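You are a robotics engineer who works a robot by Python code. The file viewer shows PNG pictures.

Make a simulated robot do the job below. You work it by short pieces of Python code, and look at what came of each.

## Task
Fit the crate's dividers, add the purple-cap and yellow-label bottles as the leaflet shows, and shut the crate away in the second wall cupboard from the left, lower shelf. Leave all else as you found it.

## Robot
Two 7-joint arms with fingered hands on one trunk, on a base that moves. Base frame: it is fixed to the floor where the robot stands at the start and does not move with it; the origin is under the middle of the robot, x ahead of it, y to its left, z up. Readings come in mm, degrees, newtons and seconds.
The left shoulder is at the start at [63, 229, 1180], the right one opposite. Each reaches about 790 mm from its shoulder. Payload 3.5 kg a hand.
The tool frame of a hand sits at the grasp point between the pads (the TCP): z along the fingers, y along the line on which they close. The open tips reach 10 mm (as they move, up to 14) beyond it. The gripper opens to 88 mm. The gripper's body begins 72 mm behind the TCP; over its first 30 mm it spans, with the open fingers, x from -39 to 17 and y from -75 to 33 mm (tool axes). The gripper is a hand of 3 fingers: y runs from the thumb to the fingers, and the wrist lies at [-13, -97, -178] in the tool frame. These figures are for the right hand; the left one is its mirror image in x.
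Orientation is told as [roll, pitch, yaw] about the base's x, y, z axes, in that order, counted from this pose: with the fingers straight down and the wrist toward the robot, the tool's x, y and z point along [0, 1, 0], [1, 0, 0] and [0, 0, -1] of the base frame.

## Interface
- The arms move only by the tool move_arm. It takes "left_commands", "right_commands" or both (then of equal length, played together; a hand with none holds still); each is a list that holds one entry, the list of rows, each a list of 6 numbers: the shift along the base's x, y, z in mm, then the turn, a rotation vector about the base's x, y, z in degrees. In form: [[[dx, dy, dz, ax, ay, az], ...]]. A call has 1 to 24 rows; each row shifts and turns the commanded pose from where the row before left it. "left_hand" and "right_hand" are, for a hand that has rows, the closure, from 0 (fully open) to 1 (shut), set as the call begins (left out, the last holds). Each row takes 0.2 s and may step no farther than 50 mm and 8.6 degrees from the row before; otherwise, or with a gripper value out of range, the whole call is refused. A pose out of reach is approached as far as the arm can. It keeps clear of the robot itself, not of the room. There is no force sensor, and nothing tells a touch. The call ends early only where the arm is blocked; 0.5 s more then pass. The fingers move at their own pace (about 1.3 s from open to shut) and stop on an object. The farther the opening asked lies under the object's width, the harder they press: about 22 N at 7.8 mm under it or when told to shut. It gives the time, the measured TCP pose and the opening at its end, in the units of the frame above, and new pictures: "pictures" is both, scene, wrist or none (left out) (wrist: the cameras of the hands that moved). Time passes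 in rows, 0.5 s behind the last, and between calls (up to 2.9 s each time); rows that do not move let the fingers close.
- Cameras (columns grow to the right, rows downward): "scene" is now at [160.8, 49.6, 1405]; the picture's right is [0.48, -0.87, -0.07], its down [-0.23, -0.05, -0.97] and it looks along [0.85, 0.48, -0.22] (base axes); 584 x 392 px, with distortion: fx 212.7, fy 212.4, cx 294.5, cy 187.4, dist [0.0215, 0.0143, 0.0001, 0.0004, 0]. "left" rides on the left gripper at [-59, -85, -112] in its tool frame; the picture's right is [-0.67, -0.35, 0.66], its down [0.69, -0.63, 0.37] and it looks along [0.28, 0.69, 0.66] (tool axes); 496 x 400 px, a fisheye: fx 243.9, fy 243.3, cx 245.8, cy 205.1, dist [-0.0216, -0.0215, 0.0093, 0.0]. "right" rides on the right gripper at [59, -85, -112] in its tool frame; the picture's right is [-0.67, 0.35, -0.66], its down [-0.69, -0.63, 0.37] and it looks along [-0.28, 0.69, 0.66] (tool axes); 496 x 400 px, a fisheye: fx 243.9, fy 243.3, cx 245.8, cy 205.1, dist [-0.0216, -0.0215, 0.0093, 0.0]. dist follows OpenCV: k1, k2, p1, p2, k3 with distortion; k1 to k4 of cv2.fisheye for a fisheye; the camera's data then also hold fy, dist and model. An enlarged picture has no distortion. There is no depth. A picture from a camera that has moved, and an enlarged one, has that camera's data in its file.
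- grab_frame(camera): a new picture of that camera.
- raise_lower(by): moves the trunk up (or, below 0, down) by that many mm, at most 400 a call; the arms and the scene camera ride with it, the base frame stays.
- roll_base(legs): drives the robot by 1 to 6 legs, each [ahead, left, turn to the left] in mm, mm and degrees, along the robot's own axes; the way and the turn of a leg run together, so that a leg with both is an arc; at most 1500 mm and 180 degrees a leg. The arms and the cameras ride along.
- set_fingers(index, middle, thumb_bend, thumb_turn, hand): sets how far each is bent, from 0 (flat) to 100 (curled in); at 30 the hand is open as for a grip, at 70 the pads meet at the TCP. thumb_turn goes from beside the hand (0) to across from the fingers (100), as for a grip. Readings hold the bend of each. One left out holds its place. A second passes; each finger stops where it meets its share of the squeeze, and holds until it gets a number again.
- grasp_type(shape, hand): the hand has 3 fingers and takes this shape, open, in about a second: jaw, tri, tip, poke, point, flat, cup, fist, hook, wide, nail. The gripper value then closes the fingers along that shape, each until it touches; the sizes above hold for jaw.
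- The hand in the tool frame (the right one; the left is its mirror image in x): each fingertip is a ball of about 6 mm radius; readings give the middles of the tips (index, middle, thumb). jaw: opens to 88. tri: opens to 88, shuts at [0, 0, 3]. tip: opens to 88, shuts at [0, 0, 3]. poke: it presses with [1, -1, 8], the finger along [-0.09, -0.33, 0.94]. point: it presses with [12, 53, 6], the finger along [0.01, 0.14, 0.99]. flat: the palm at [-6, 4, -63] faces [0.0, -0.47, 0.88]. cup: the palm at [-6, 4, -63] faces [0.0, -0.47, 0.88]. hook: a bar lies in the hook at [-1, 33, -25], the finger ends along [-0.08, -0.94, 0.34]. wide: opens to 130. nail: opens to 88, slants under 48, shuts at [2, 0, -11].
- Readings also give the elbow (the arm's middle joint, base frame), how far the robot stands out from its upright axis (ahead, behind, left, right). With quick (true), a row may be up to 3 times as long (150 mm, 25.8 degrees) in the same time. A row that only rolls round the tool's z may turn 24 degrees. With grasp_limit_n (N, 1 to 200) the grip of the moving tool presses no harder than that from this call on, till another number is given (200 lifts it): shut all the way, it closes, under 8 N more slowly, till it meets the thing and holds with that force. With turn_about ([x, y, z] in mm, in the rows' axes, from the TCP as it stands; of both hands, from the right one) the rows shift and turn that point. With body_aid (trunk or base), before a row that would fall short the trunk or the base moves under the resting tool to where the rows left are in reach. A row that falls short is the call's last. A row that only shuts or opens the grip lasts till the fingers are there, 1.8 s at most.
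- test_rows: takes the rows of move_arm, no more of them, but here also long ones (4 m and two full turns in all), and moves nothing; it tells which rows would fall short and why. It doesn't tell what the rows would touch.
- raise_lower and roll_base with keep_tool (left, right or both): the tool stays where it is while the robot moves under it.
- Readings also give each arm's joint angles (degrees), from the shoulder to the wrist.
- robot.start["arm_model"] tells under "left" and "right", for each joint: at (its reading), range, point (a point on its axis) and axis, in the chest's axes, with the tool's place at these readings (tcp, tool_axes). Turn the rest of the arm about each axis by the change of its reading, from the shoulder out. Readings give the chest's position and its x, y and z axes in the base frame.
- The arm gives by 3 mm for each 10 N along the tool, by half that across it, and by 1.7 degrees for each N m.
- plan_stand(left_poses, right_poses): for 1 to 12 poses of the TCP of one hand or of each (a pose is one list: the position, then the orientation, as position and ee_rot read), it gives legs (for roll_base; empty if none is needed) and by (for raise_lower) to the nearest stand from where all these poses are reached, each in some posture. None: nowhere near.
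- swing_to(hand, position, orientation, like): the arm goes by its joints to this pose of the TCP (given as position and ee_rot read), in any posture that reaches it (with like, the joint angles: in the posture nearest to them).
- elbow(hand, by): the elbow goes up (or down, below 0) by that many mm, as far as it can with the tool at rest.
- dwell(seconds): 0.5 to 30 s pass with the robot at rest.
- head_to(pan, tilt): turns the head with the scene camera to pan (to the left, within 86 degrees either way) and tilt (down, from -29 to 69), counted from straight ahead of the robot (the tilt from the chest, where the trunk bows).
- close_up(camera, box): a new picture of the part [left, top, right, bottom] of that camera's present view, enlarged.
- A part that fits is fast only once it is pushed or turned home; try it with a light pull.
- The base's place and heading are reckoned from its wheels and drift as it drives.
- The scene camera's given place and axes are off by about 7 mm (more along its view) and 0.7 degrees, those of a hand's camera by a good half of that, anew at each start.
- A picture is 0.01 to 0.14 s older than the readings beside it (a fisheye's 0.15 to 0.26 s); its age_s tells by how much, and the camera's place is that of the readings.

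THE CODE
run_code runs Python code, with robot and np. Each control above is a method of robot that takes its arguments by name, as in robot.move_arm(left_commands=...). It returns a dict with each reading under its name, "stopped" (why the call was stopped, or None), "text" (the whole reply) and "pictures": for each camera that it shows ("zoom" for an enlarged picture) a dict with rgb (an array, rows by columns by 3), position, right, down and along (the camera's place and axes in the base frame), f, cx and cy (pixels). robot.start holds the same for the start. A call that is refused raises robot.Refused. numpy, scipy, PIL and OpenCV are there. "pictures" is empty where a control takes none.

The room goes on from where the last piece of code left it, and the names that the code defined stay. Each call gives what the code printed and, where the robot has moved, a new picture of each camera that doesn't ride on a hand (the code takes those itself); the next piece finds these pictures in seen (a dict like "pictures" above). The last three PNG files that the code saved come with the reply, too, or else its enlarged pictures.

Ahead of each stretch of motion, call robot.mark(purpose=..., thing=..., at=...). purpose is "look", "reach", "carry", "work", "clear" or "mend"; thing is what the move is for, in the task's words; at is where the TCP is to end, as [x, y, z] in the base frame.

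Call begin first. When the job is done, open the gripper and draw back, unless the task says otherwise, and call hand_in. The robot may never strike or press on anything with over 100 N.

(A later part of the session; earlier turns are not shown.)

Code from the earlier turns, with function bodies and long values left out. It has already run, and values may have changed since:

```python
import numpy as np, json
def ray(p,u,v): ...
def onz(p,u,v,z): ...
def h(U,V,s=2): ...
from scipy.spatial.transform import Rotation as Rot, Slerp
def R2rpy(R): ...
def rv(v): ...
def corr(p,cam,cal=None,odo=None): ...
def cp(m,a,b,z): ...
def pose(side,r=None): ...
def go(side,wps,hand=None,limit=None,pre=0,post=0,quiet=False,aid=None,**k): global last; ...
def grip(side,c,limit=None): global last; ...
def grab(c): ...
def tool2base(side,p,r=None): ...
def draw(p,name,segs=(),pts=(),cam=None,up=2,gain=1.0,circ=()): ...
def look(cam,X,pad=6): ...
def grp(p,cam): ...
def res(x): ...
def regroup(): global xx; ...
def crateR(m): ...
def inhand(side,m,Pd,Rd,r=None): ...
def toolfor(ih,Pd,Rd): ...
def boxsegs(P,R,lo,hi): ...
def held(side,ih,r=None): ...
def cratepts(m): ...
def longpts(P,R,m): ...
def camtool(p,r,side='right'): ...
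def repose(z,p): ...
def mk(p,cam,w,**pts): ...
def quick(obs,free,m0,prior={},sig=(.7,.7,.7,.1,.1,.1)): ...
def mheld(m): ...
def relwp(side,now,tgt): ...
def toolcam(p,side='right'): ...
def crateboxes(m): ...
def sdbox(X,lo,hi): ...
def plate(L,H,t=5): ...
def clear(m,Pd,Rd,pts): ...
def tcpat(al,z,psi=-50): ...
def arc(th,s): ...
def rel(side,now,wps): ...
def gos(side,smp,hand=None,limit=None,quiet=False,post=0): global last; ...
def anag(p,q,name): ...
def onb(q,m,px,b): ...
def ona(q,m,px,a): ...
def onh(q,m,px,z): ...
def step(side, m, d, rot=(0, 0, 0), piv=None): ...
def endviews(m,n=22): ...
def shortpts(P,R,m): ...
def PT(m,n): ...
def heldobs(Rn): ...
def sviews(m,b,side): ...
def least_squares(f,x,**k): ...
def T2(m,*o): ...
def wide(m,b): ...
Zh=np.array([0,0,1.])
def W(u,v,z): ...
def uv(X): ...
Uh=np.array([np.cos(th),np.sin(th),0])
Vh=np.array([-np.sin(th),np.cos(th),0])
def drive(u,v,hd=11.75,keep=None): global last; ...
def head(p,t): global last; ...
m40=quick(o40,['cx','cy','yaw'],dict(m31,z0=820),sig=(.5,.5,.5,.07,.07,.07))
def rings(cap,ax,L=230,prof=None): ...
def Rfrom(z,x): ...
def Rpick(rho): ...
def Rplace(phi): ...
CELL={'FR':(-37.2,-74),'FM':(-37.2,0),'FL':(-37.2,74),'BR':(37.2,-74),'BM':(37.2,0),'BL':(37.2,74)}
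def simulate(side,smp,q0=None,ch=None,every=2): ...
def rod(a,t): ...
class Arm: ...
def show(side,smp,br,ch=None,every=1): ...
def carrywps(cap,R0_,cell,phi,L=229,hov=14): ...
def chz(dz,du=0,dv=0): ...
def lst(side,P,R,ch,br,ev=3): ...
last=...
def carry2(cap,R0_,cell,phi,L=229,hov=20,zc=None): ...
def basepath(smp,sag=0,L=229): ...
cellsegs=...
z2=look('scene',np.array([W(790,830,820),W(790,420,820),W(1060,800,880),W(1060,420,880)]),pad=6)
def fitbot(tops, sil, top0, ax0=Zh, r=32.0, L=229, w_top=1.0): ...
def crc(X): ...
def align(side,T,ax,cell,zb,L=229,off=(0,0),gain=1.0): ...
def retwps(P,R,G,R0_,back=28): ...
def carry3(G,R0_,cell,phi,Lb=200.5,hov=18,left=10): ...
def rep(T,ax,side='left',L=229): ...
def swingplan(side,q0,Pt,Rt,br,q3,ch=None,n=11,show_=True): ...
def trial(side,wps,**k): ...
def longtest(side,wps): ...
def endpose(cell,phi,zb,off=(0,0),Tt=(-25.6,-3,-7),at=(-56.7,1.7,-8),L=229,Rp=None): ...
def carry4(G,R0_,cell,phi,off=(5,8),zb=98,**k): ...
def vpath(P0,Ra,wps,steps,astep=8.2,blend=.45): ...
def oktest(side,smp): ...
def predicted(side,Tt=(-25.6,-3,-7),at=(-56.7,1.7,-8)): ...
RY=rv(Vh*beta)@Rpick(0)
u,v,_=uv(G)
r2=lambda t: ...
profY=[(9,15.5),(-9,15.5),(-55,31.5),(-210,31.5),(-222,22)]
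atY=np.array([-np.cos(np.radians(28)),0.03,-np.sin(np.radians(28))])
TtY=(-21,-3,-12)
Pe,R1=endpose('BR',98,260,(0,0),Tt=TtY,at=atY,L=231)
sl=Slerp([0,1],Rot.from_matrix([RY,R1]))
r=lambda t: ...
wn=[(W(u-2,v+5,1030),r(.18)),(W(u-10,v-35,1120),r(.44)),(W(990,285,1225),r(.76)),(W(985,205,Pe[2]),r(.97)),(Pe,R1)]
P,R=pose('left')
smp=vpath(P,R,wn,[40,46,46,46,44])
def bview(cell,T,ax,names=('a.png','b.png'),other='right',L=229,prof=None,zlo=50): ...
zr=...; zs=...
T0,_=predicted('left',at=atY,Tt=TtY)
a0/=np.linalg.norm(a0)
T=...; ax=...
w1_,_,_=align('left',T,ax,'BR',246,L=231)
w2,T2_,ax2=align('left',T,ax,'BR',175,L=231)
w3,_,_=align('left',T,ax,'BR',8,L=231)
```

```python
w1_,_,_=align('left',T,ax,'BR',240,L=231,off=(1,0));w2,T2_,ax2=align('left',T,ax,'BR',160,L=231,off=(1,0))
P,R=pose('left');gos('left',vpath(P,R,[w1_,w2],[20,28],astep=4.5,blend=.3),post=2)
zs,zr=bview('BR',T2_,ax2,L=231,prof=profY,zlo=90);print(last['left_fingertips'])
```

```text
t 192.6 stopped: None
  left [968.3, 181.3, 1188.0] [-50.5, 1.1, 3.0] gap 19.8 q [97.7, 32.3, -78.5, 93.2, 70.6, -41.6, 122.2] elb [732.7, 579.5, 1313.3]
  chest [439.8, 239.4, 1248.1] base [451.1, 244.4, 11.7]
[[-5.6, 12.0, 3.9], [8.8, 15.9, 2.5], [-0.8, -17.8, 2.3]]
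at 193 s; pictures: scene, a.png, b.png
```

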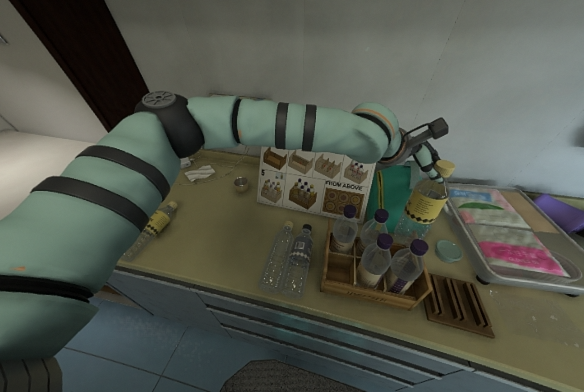

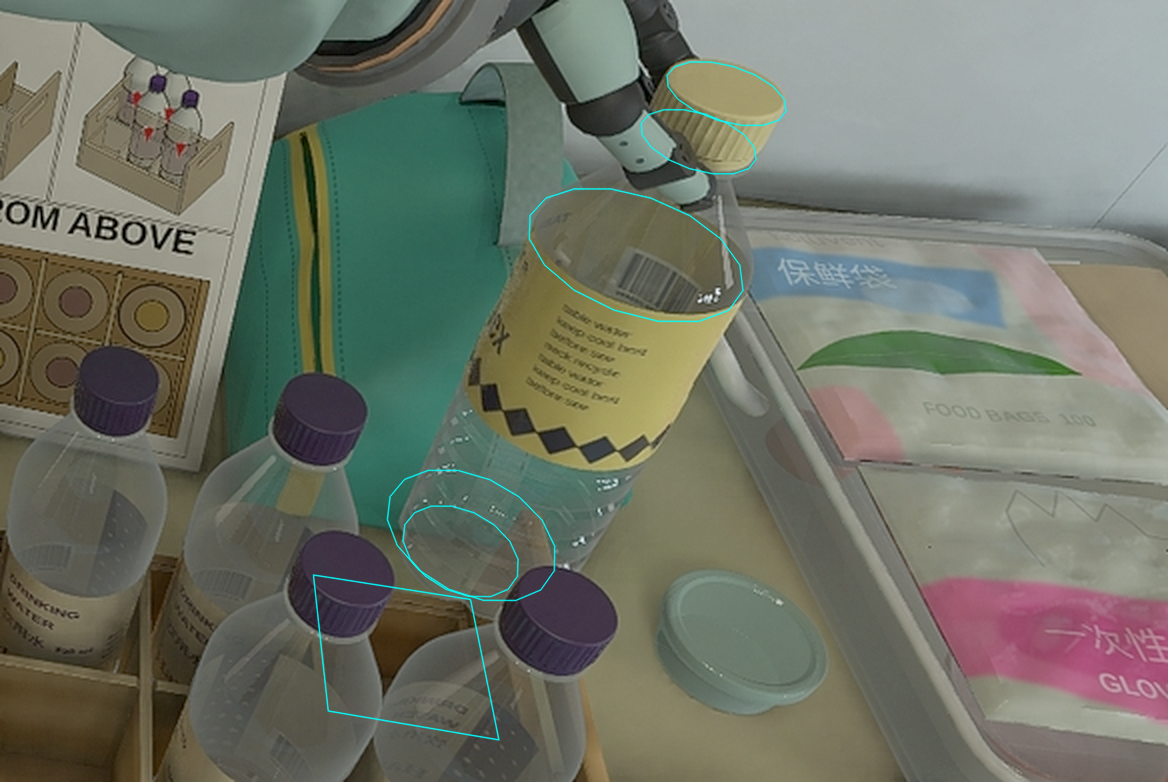

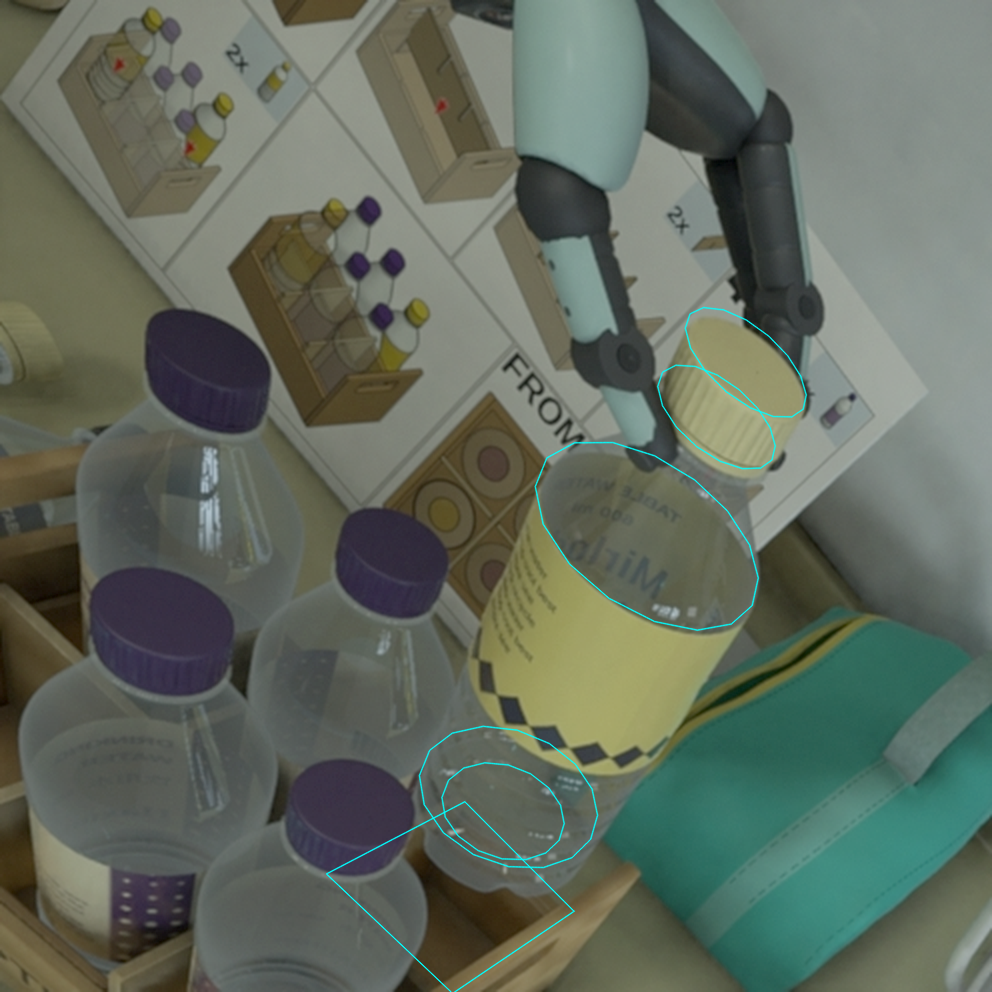

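```python
a0=Zh+0.03*Vh;a0/=np.linalg.norm(a0)
T,ax=fitbot([(zs,'scene',725,91),(zr,'right',746,366)],[(zs,'scene',526,252),(zs,'scene',474,358),(zs,'scene',410,500),(zs,'scene',738,310),(zs,'scene',668,435),(zr,'right',532,507),(zr,'right',478,640),(zr,'right',743,625),(zr,'right',668,750),(zr,'right',600,845)],T2_,ax0=a0,r=31.5)
rep(T,ax,L=233)
w1_,_,_=align('left',T,ax,'BR',150,L=233,off=(0,1));w2,T2_,ax2=align('left',T,ax,'BR',90,L=233,off=(0,0.5))
P,R=pose('left');gos('left',vpath(P,R,[w1_,w2],[10,22],astep=2,blend=.2),post=2)
zs,zr=bview('BR',T2_,ax2,L=233,prof=profY,zlo=60);print(last['left_fingertips'])
```

```text
res [-0.3 -0.2 -0.5  0.5 -0.1  0.5 -1.2  0.1  0.3 -1.   0.5 -0.5  0.3 -0.7  1.1 -0.5  0.  -0.  -0. ]
top [ 38.5 -74.3 390.5] base [ 33.6 -81.  157.6] tilt [1.2 1.6] top in tool [-18.4  -3.3 -12.9] axis in tool [-43.   -0.3 -37.9]
t 194.0 stopped: None
  left [966.5, 182.4, 1119.8] [-48.7, 0.4, 3.1] gap 20.6 q [89.6, 29.2, -79.4, 93.4, 58.6, -42.1, 125.4] elb [735.9, 575.1, 1266.6]
  chest [439.4, 239.4, 1248.1] base [451.1, 244.4, 11.7]
[[-5.6, 12.0, 3.9], [8.8, 15.9, 2.5], [-0.1, -18.4, 2.0]]
at 194 s; pictures: scene, a.png, b.png
```

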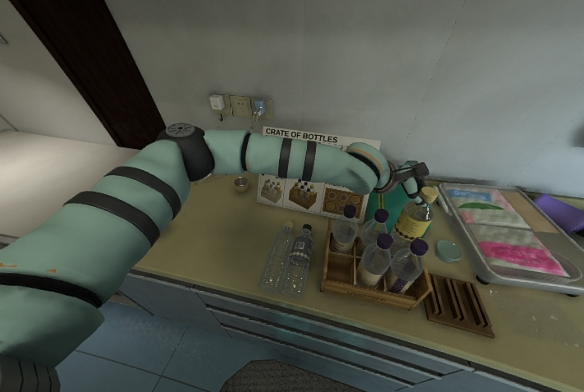

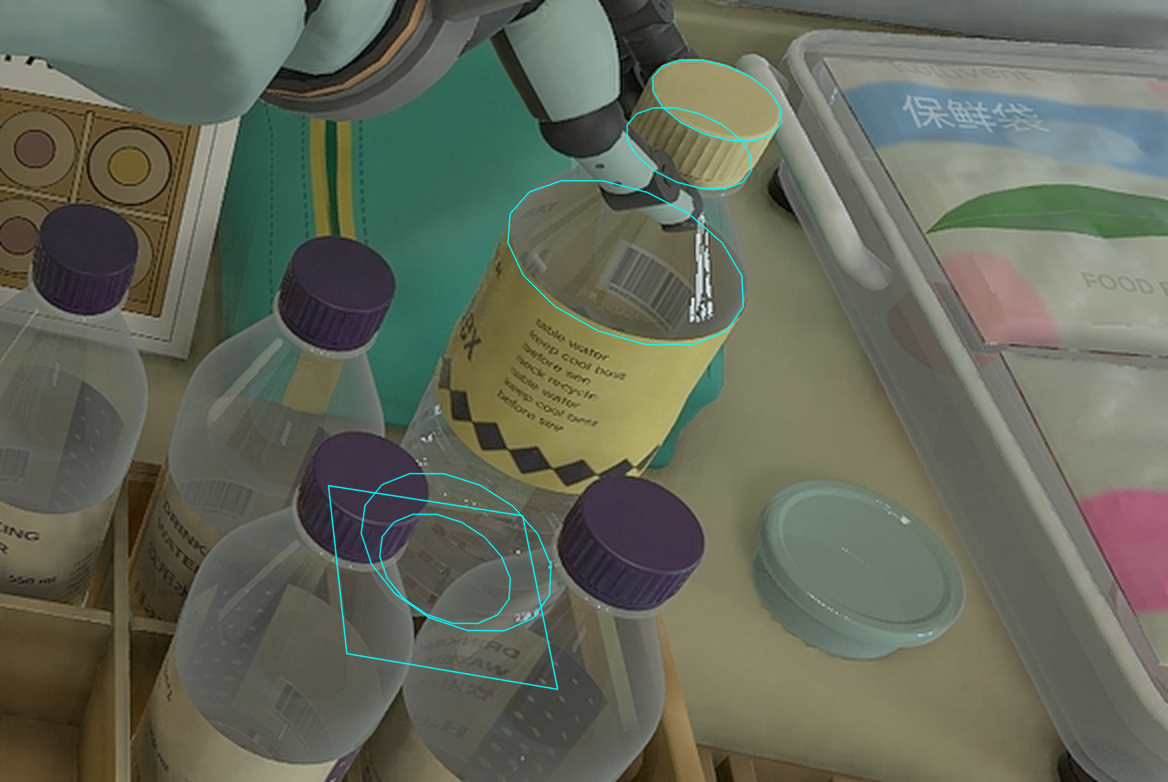

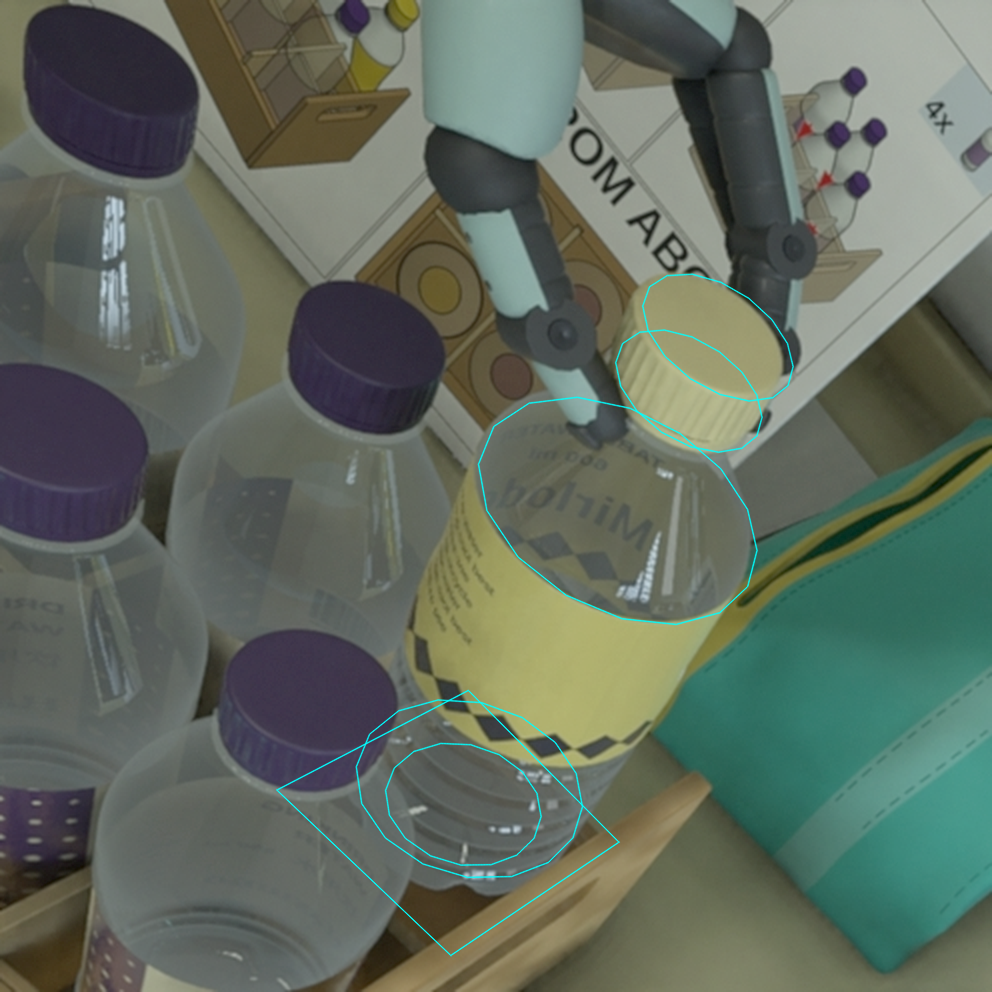

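```python
P,R=pose('left');d=crateR(m40)@np.array([0.5,0.5,-36.])
go('left',[(P+d,R)],step=14,post=2)
T2_=T2_+d
zs,zr=bview('BR',T2_,ax2,L=233,prof=profY,zlo=60);print(last['left_fingertips'])
P,R=pose('left')
for c in ('BM','FM','BL','FR'): print(c,((cp(m40,*CELL[c],234)-P)@R).round(0),'after 45 down',((cp(m40,*CELL[c],234+45)-P)@R).round(0))
p=grab('left');draw(p,'c.png',cam='left',gain=1.4)
```

```text
t 195.3 stopped: None
  left [967.2, 183.6, 1082.4] [-48.7, 0.4, 3.1] gap 20.1 q [84.6, 27.4, -79.5, 91.8, 52.9, -40.8, 125.3] elb [735.2, 573.8, 1233.4]
  chest [439.4, 239.4, 1248.1] base [451.1, 244.4, 11.7]
[[-5.6, 12.0, 3.9], [8.8, 15.9, 2.5], [-0.1, -18.4, 2.0]]
BM [ 67. -18. -33.] after 45 down [ 33. -18. -62.]
FM [ 57. -91. -21.] after 45 down [ 23. -91. -51.]
BL [114. -33. -87.] after 45 down [  81.  -33. -117.]
FR [  9. -76.  33.] after 45 down [-25. -76.   4.]
at 195 s; pictures: scene, a.png, b.png, c.png
```

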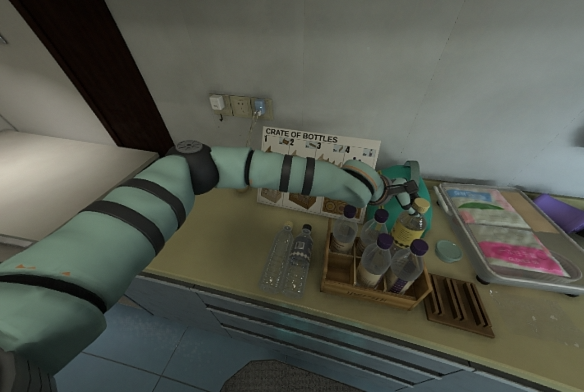

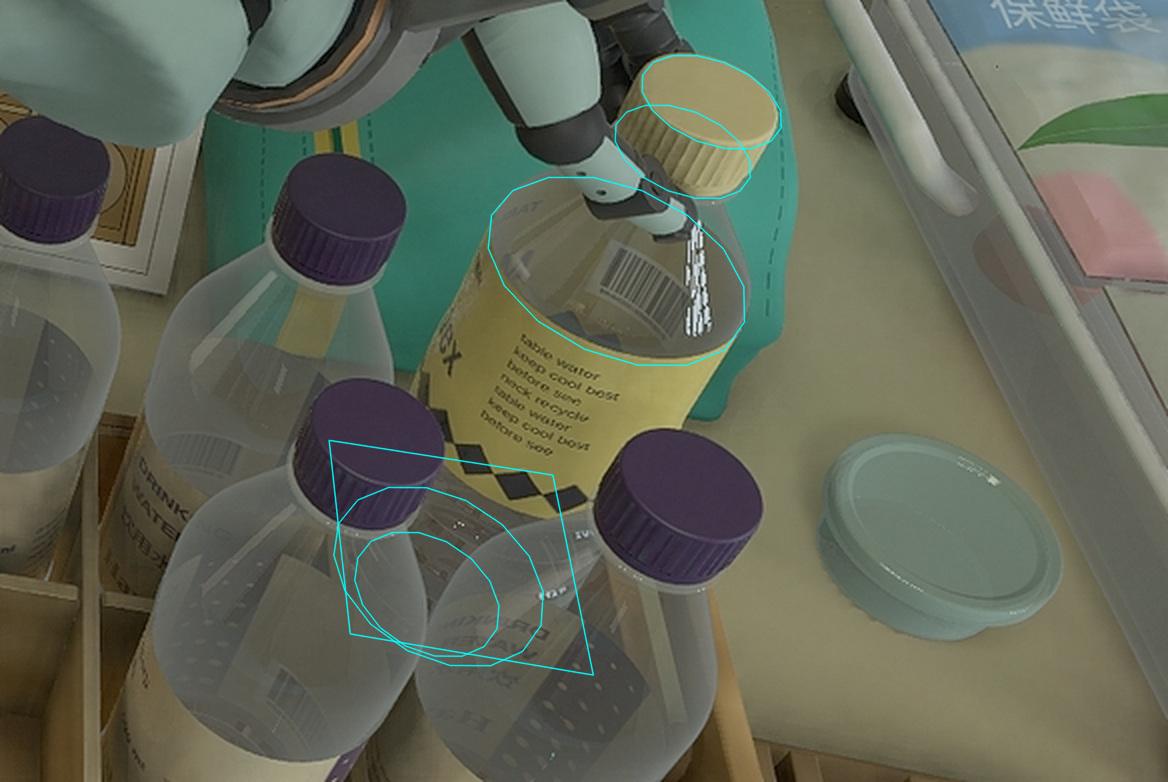

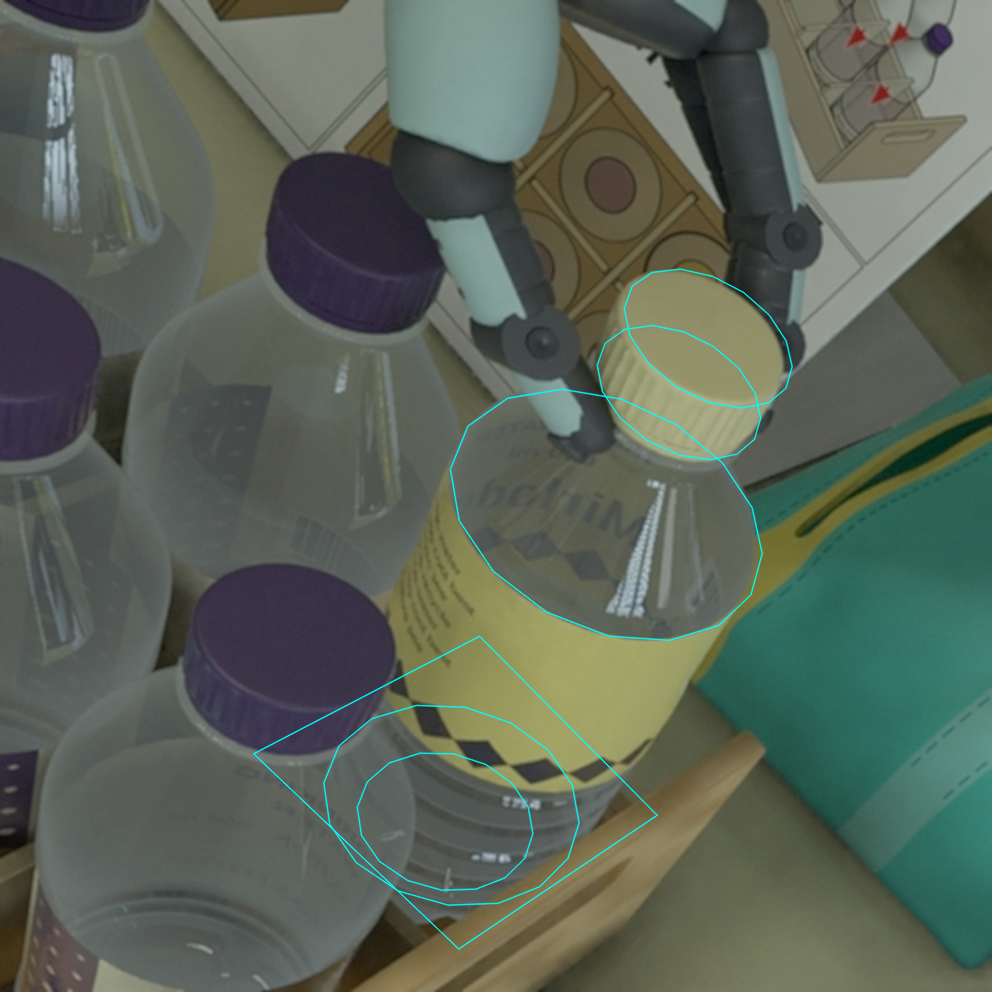

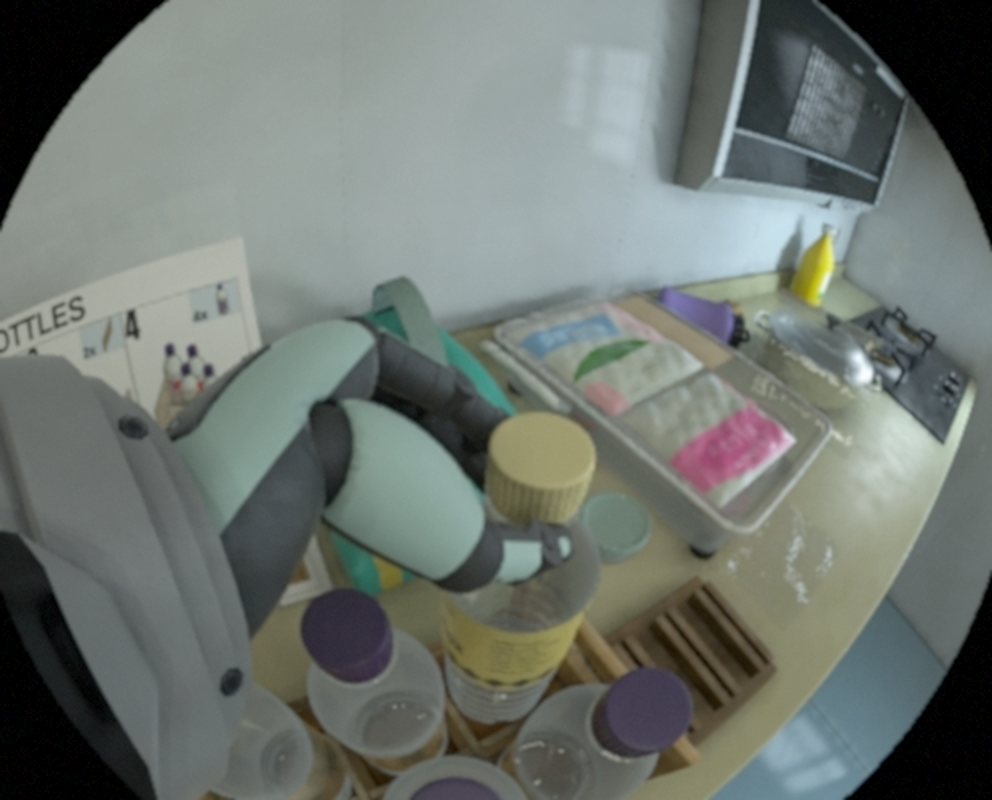

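```python
P,R=pose('left')
go('left',[(P+[0,0,-44.],R)],step=16)
P,R=pose('left')
robot.mark(purpose='clear',thing='yellow-label bottle',at=[float(v) for v in P-R[:,2]*80])
grip('left',0.49,8)
zs,zr=bview('BR',cp(m40,*CELL['BR'],238),Zh,L=233,prof=profY,zlo=60)
z1=look('scene',np.array([W(780,840,820),W(780,690,820),W(1050,840,890),W(1050,690,890)]),pad=4);draw(z1,'c.png',cam='scene',gain=1.4)
```

```text
t 196.5 stopped: None
  left [966.0, 183.2, 1039.8] [-48.7, 0.4, 3.1] gap 20.1 q [79.0, 25.0, -80.3, 89.2, 45.8, -38.5, 125.5] elb [729.2, 571.7, 1202.7]
  chest [438.5, 239.5, 1249.3] base [451.1, 244.4, 11.7]
t 197.9 stopped: None
  left [966.2, 183.3, 1040.3] [-48.7, 0.4, 3.1] gap 43.9 q [79.0, 25.0, -80.3, 89.2, 45.8, -38.6, 125.5] elb [729.2, 571.7, 1202.7]
  chest [438.6, 239.5, 1249.3] base [451.1, 244.4, 11.7]
  tips [[-5.4, 28.4, 2.7], [9.2, 29.6, 3.1], [0.2, -30.4, 2.6]] [50.0, 49.0, 51.0, 100.0]
at 198 s; pictures: scene, a.png, b.png, c.png
```

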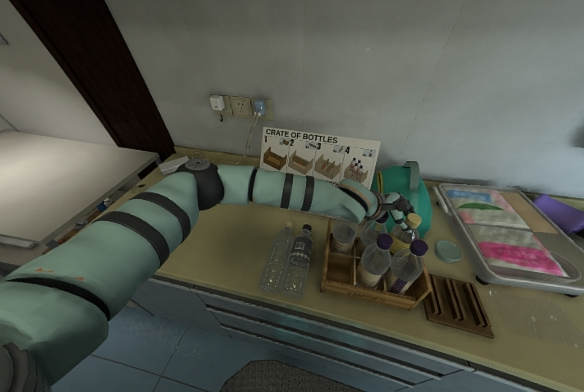

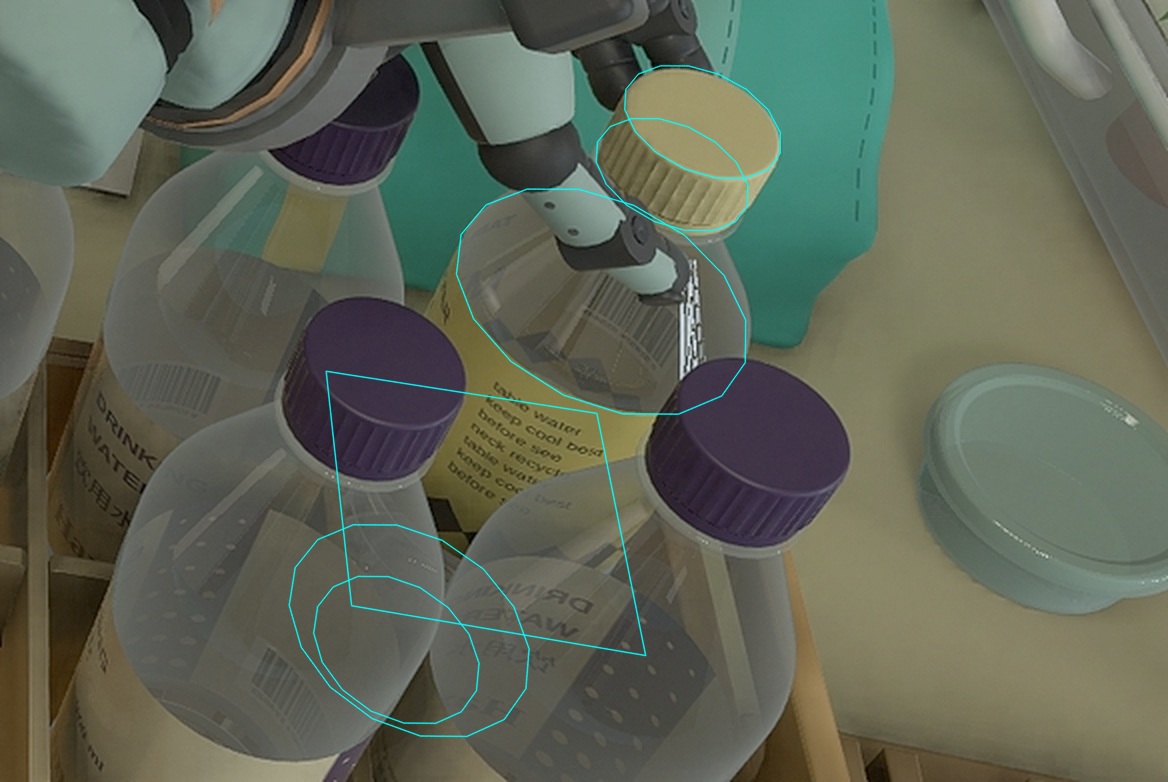

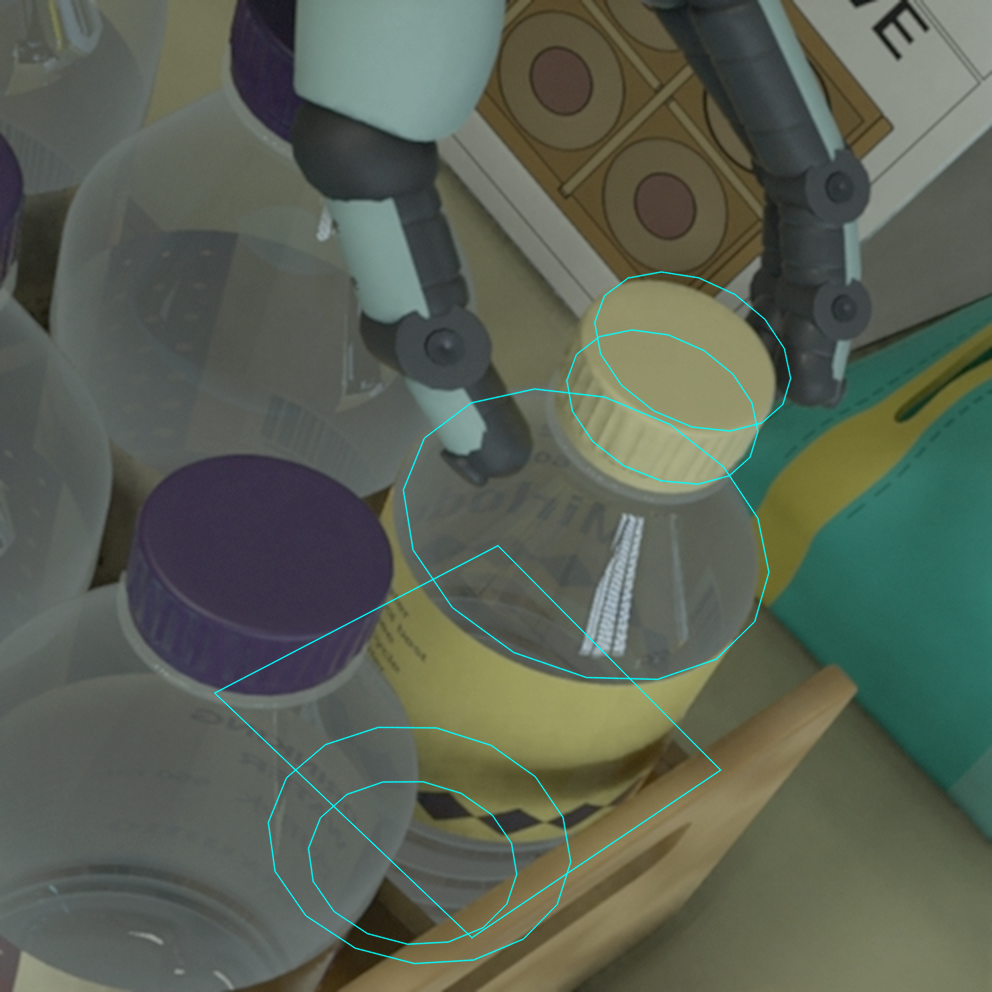

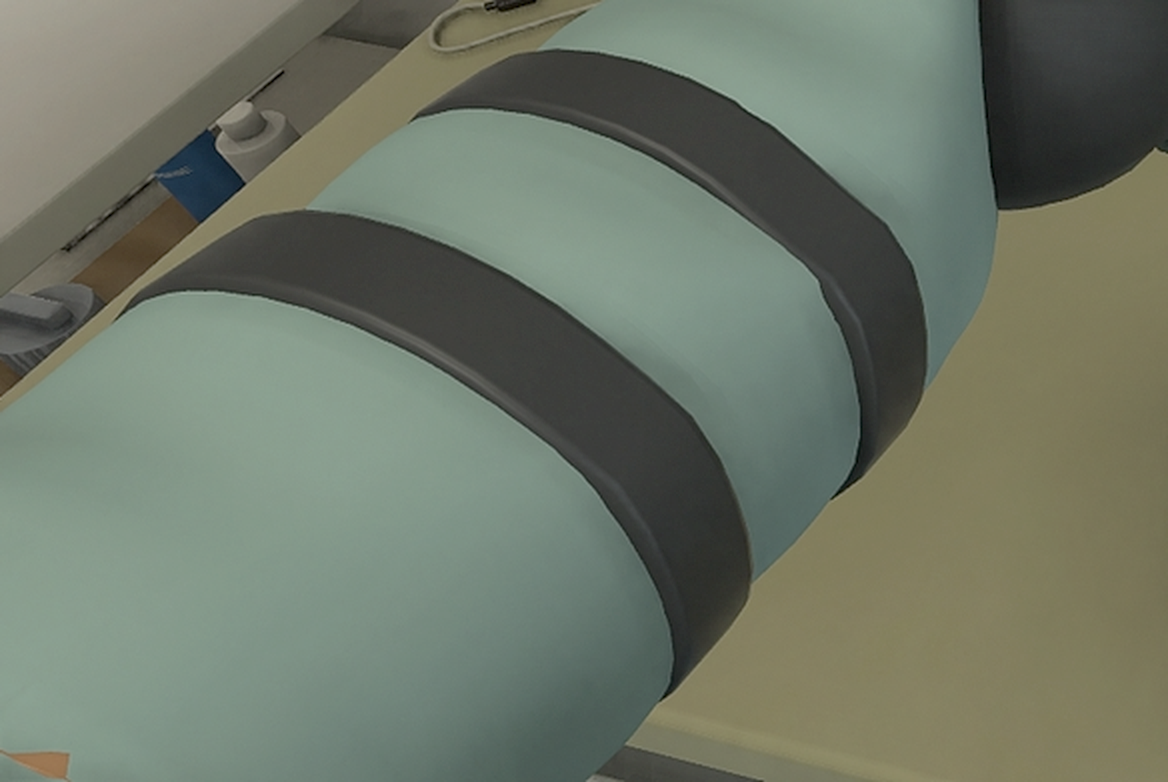

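```python
q2=corr(z2,'scene')
def fitlying(p,cam,cappx,sil,r=31.5,z=852.5):
    q=corr(p,cam);C0=onz(q,*h(*cappx),z)
    def f(x):
        ax=rv([0,0,x[2]])@Uh;C=np.r_[x[:2],z];o_=list((C-C0)[:2]*.7)
        for U,V in sil:
            o,d=ray(q,*h(U,V));n=np.cross(d,ax);n/=np.linalg.norm(n);o_.append(abs((C-o)@n)-r)
        return o_
    s=least_squares(f,np.r_[C0[:2],0]);print('res',s.fun.round(1),'uv',uv(np.r_[s.x[:2],z]).round(1),'yaw',s.x[2].round(1));return np.r_[s.x[:2],z],s.x[2]
C1,y1=fitlying(z2,'scene',(481,143),[(352,180),(245,283),(120,400),(462,250),(370,355),(262,478)])
A1=rv([0,0,y1])@Uh
draw(z2,'a.png',segs=rings(C1,A1,prof=[(9,15.5),(-12,16.5),(-55,31.5),(-214,31.5)]),cam='scene',gain=1.4)
G=C1-A1*17.5+[0,0,1.5]+Vh*1.5
for rho in (0,10,20):
    R0_=rv([0,0,y1])@Rpick(rho)
    for dz in (0,-50,-100):
        print(rho,dz,end=' ');show('left',[(G,R0_)],-1,chz(dz))
```

```text
res [-0.1  0.6  0.6  1.   2.4 -0.4  1.1  2.5] uv [1016.3  767.1  852.5] yaw -2.8
0 0 0 [999. 769. 854.] best [ 58.  24.  90.  31. -69. -59.  70.] m 29 elb [ 778.  489. 1117.] q3 ok (np.float64(-138.0), np.float64(138.0), 47)
0 -50 0 [999. 769. 854.] best [ 63.  64. -90.  46.  87. -71. 118.] m 44 elb [ 733.  603. 1159.] q3 ok (np.float64(-138.0), np.float64(138.0), 47)
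0 -100 0 [999. 769. 854.] best [ 62.  70. -78.  54.  85. -82. 120.] m 52 elb [ 715.  621. 1127.] q3 ok (np.float64(-138.0), np.float64(138.0), 47)
10 0 0 [999. 769. 854.] best [ 58.  17.  90.  38. -82. -52.  75.] m 36 elb [ 779.  458. 1100.] q3 ok (np.float64(-138.0), np.float64(138.0), 47)
10 -50 0 [999. 769. 854.] best [ 43.  56. -42.  51.  51. -91. 123.] m 49 elb [ 707.  600. 1090.] q3 ok (np.float64(-138.0), np.float64(138.0), 47)
10 -100 0 [999. 769. 854.] best [  38.   34.   18.   58.    7. -100.   95.] m 56 elb [716. 537. 972.] q3 ok (np.float64(-138.0), np.float64(138.0), 47)
20 0 0 [999. 769. 854.] best [ 50.  14.  72.  39. -78. -54.  89.] m 37 elb [ 761.  450. 1071.] q3 ok (np.float64(-138.0), np.float64(126.0), 45)
20 -50 0 [999. 769. 854.] best [ 36.  28.  18.  52. -14. -86. 100.] m 50 elb [ 712.  513. 1000.] q3 ok (np.float64(-138.0), np.float64(126.0), 45)
20 -100 0 [999. 769. 854.] best [  34.   37.    6.   61.    6. -100.  105.] m 59 elb [701. 547. 967.] q3 ok (np.float64(-138.0), np.float64(132.0), 46)
at 198 s; pictures: a.png
```

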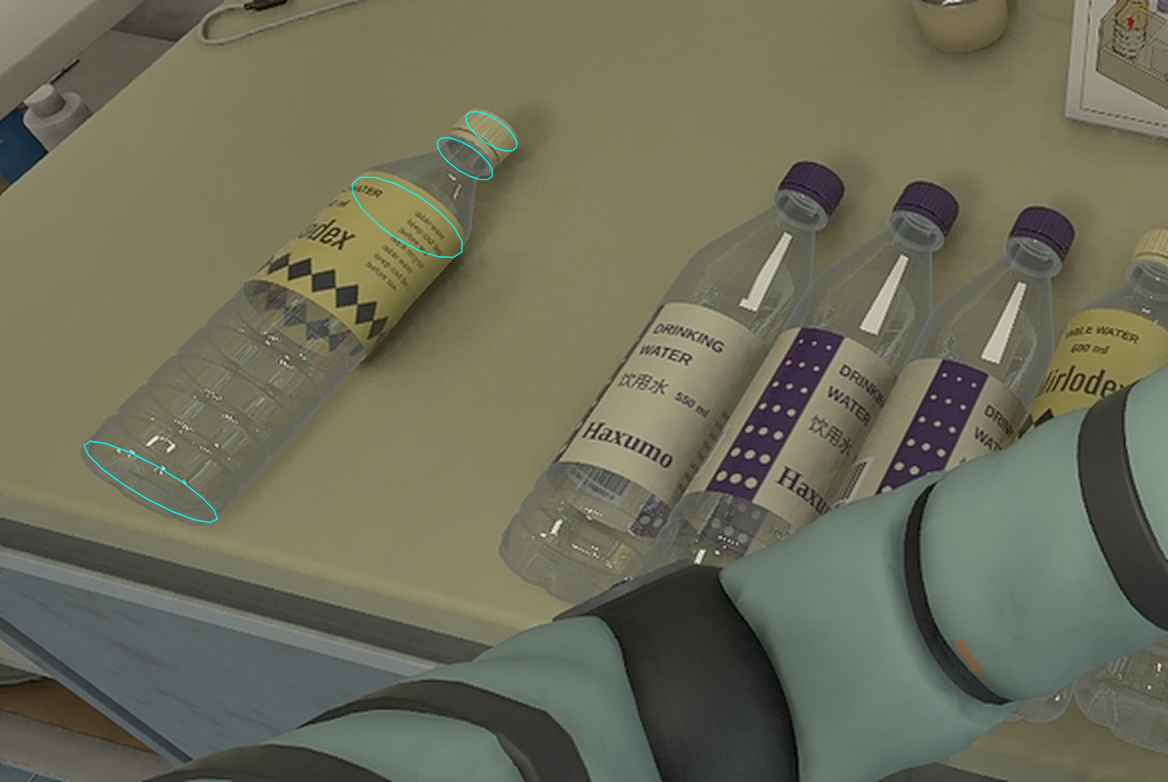

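```python
P,R=pose('left')
R0_=rv([0,0,y1])@Rpick(10)
G=C1-A1*18+[0,0,1.5]+Vh*1.0
u,v,_=uv(G)
atY=np.array([-np.cos(np.radians(27)),0.0,-np.sin(np.radians(27))]);TtY=(-21,-3,-10)
Pe,R1=endpose('FL',86,160,(-4,10),Tt=TtY,at=atY,L=233)
sl=Slerp([0,1],Rot.from_matrix([R0_,R1]));r=lambda t:sl(t).as_matrix()
wn=[(G+W(0,0,25),r(.01)),(G+W(0,0,70),r(.03)),(W(u-2,v-25,1010),r(.17)),(W(u-10,v-110,1095),r(.44)),(W(965,480,1165),r(.76)),(W(925,290,Pe[2]),r(.97)),(Pe,R1)]
sl2=Slerp([0,1],Rot.from_matrix([R,R0_]));r2=lambda t:sl2(t).as_matrix()
w1=[(P-R[:,2]*30+[0,0,2],R),(P-R[:,2]*85+[0,0,22],R),(W(995,200,1150),r2(.08)),(W(995,400,1130),r2(.35)),(W(995,600,1060),r2(.7)),(W(u,v-25,975),r2(.95)),(G+[0,0,75],R0_),(G+[0,0,50],R0_)]
ok=longtest('left',w1+[(G,R0_)]+wn+[(Pe-[0,0,150],R1)])
smp=vpath(P,R,w1,[26,36,47,47,47,46,40,30]);ok2=oktest('left',smp)
q=simulate('left',smp,every=4)
smpc=vpath(G,R0_,wn+[(Pe-[0,0,150],R1)],[26,34,46]);simulate('left',smpc,q0=q,every=4)
print(np.array([uv(s[0]) for s in smp[:8]]).round(0))
```

```text
17 every row is in reach
23 every row is in reach
0 [ 985.   -8. 1049.] [ 79.  27. -79.  90.  48. -38. 123.] m 49 e 0.0 elb [ 830.  418. 1206.]
4 [ 994.  101. 1130.] [ 84.  49. -76. 105.  67. -40. 115.] m 39 e 0.0 elb [ 807.  514. 1272.]
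8 [ 995.  279. 1142.] [ 84.  75. -77. 117.  81. -47. 111.] m 27 e 0.0 elb [ 720.  614. 1315.]
12 [ 995.  455. 1111.] [ 81.  90. -81. 116.  84. -63. 118.] m 28 e 0.0 elb [ 655.  650. 1329.]
16 [ 995.  619. 1049.] [ 75.  88. -85. 101.  81. -79. 130.] m 42 e 0.0 elb [ 658.  652. 1311.]
20 [998. 757. 950.] [ 65.  71. -88.  64.  77. -82. 134.] m 38 e 0.0 elb [ 715.  622. 1237.]
22 [998. 769. 904.] [ 60.  63. -86.  52.  74. -78. 132.] m 40 e 0.0 elb [ 730.  603. 1199.]
0 [998. 769. 867.] [ 57.  58. -86.  44.  71. -72. 129.] m 42 e 0.0 elb [ 737.  588. 1172.]
4 [ 996.  738. 1015.] [ 61.  86. -76.  81.  77. -72. 121.] m 51 e 0.0 elb [ 654.  658. 1278.]
8 [ 984.  627. 1107.] [ 60. 103. -68. 102.  93. -47.  97.] m 42 e 0.0 elb [ 582.  671. 1331.]
12 [ 960.  457. 1168.] [ 61. 106. -64. 120. 103. -26.  82.] m 24 e 0.0 elb [ 570.  670. 1342.]
16 [ 923.  279. 1190.] [ 55.  88. -50. 134.  63. -29. 122.] m 10 e 0.1 elb [ 643.  662. 1283.]
20 [ 897.  134. 1154.] [ 53.  51. -50. 136.  45. -64. 142.] m 8 e 0.0 elb [ 749.  567. 1155.]
23 [ 897.  134. 1040.] [ 34.  43. -52. 127.  26. -51. 129.] m 17 e 0.0 elb [ 691.  557. 1066.]
[[ 985.   -8. 1049.]
 [ 988.   10. 1069.]
 [ 991.   30. 1097.]
 [ 993.   57. 1120.]
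 [ 994.  101. 1130.]
 [ 994.  145. 1139.]
 [ 995.  189. 1147.]
 [ 995.  234. 1147.]]
at 198 s; pictures: scene
```

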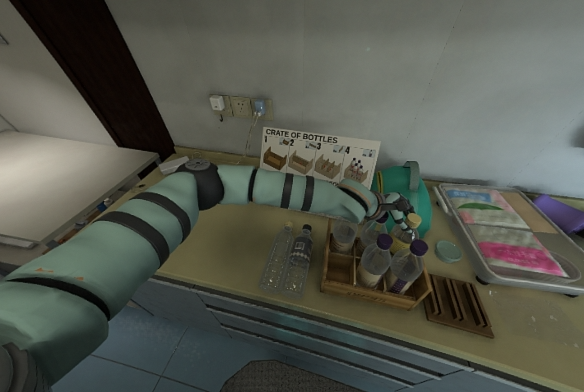

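```python
gos('left',smp[:4],quiet=True)
robot.mark(purpose='reach',thing='yellow-label bottle',at=[float(v) for v in G])
gos('left',smp[4:],hand=0.47,post=1)
tips=[tool2base('left',t) for t in last['left_fingertips']]
pr=[(9,15.5),(-12,16.5),(-55,31.5),(-214,31.5)]
z=look('scene',np.array([C1+W(0,60,-40),C1+W(-100,-60,-40),C1+[0,0,100]]),pad=10);draw(z,'a.png',pts=[C1]+list(tips),segs=rings(C1,A1,prof=pr),cam='scene',gain=1.4);zs=z
p=look('left',np.array([C1,C1+W(-60,-30,0)]+tips),pad=45);draw(p,'b.png',pts=[C1]+list(tips),segs=rings(C1,A1,prof=pr),cam='left',gain=1.4);pl=p
```

```text
t 204.1 stopped: None
  left [820.8, 955.9, 903.6] [0.1, -9.6, 99.2] gap 46.3 q [69.5, 63.3, -107.3, 53.5, 83.1, -71.4, 134.8] elb [604.4, 737.1, 1226.6]
  chest [436.6, 241.6, 1251.3] base [451.1, 244.4, 11.7]
at 204 s; pictures: scene, a.png, b.png
```

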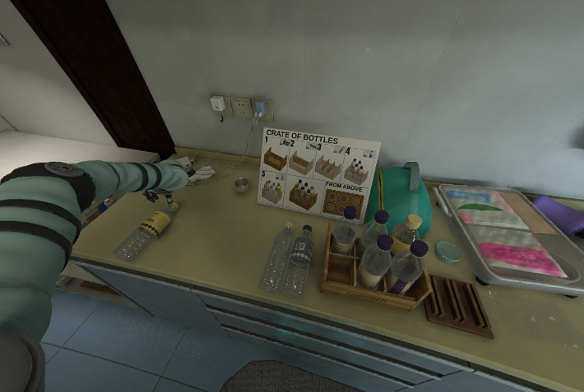

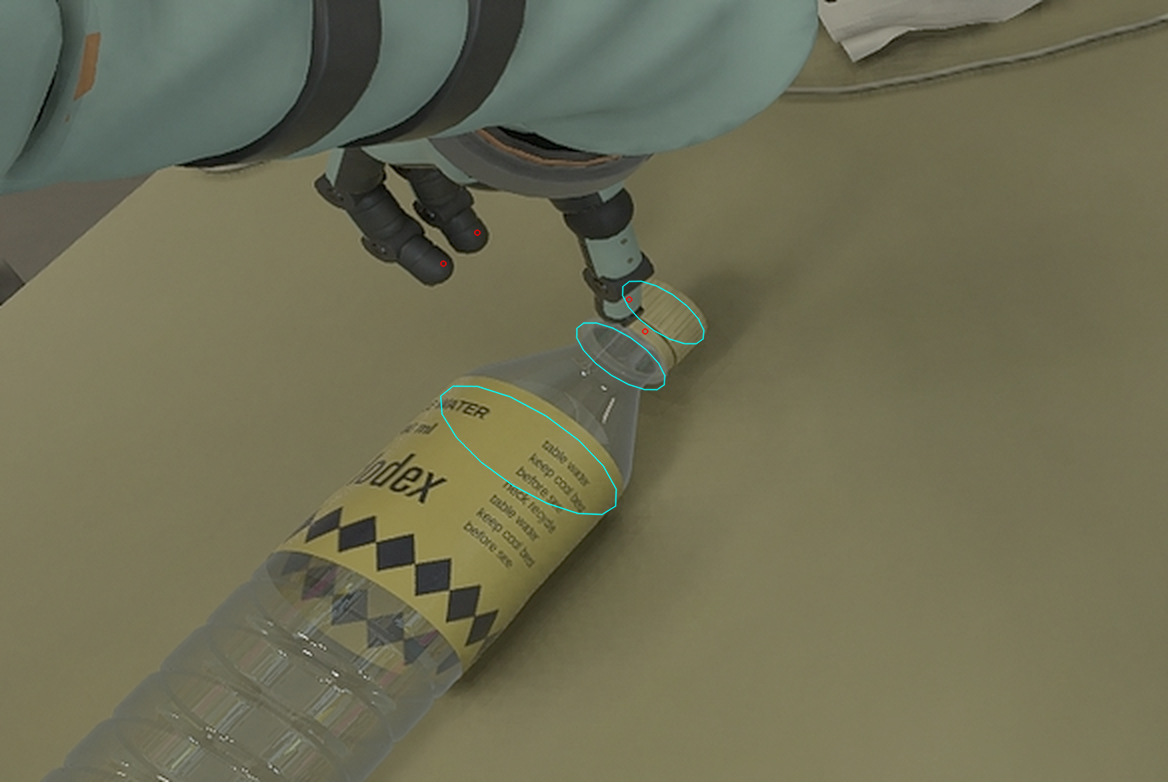

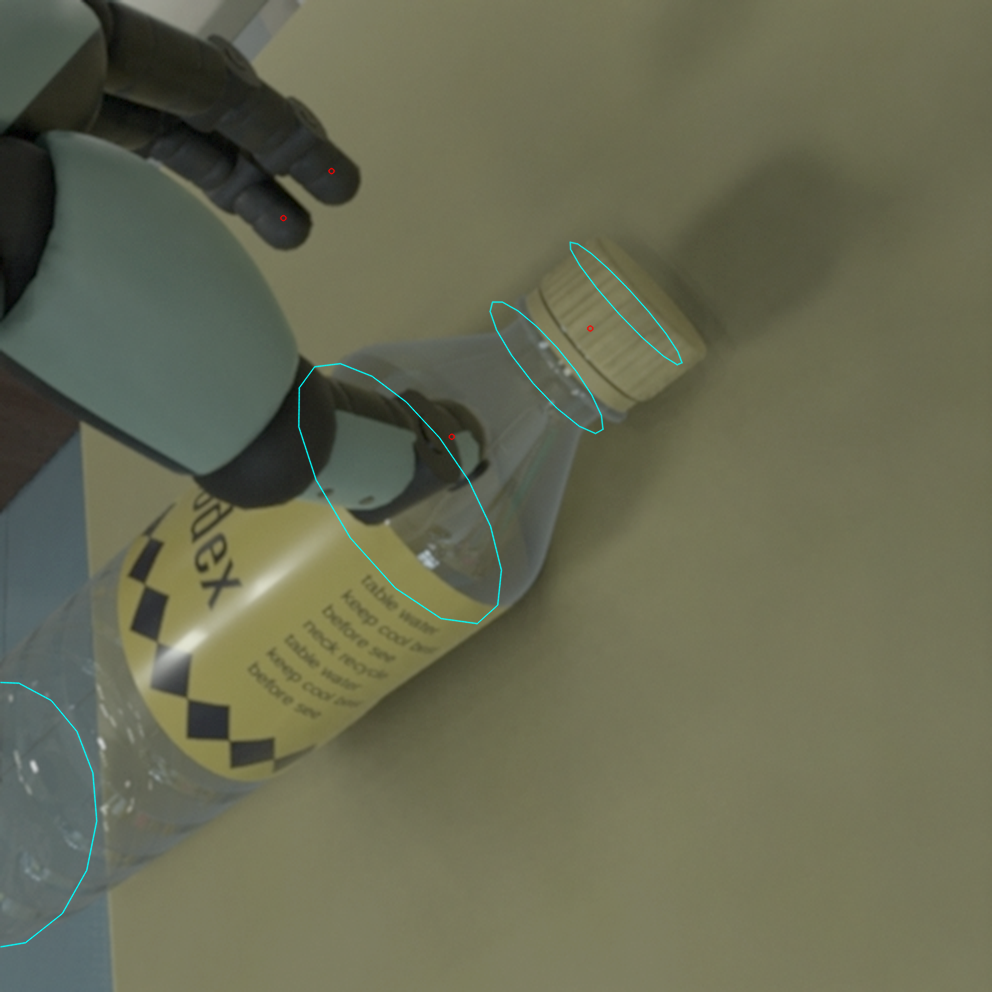

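```python
G=G+A1*2.5
P,R=pose('left')
gos('left',vpath(P,R,[(G+[0,0,32],R0_),(G,R0_)],[22,20],blend=.2))
grip('left',1.0,8)
P,R=pose('left')
p=look('left',np.array([P+W(30,0,0),P-W(50,0,0),P+W(0,30,0),P-W(0,30,0)]),pad=40);draw(p,'a.png',cam='left',gain=1.4)
robot.mark(purpose='carry',thing='yellow-label bottle',at=[float(v) for v in cp(m40,*CELL['FL'],215)])
if 17<last['left_finger_gap']<27:
    gos('left',vpath(P,R,[(G+W(0,0,25),r(.01)),(G+W(0,0,70),r(.03)),(G+W(0,-8,120),r(.1))],[26,34]),post=1)
    print(last['left_fingertips'],last['left_bend'])
    T,ax=predicted('left',at=atY,Tt=TtY);P,R=pose('left')
    p=look('left',np.array([P-R[:,0]*30,P+R[:,0]*50,P+W(0,30,0),P-W(0,30,0)]),pad=40);draw(p,'b.png',segs=rings(T-9*ax,ax,prof=profY),cam='left',gain=1.4);pl=p
    z=look('scene',np.array([W(790,850,820),W(790,650,820),W(1060,850,1010),W(1060,650,1010)]),pad=6);draw(z,'c.png',segs=rings(T-9*ax,ax,prof=profY),cam='scene',gain=1.4);zs=z
```

```text
t 205.7 stopped: None
  left [822.3, 955.8, 856.6] [-0.1, -10.1, 98.8] gap 46.3 q [63.3, 55.1, -106.0, 41.5, 81.5, -65.9, 132.0] elb [619.3, 718.8, 1184.9]
  chest [436.6, 241.5, 1251.3] base [451.1, 244.4, 11.7]
t 207.0 stopped: None
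  left [822.3, 955.8, 856.8] [-0.1, -10.1, 98.8] gap 24.3 q [63.3, 55.1, -106.0, 41.6, 81.5, -65.9, 132.0] elb [619.3, 718.8, 1184.9]
  chest [436.6, 241.4, 1251.3] base [451.1, 244.4, 11.7]
  tips [[-5.1, 12.9, 4.0], [9.2, 20.5, 3.3], [0.1, -22.8, 2.8]] [63.0, 57.0, 56.0, 100.0]
t 208.6 stopped: None
  left [825.3, 950.0, 974.1] [-4.8, -5.3, 92.0] gap 21.6 q [77.3, 77.7, -105.8, 71.0, 80.2, -68.1, 129.9] elb [560.4, 762.5, 1282.8]
  chest [437.6, 242.1, 1247.9] base [451.1, 244.4, 11.7]
[[-5.3, 14.4, 4.3], [8.4, 17.6, 2.1], [-0.4, -17.8, 2.9]] [62.0, 60.0, 59.0, 100.0]
at 209 s; pictures: scene, a.png, b.png, c.png
```

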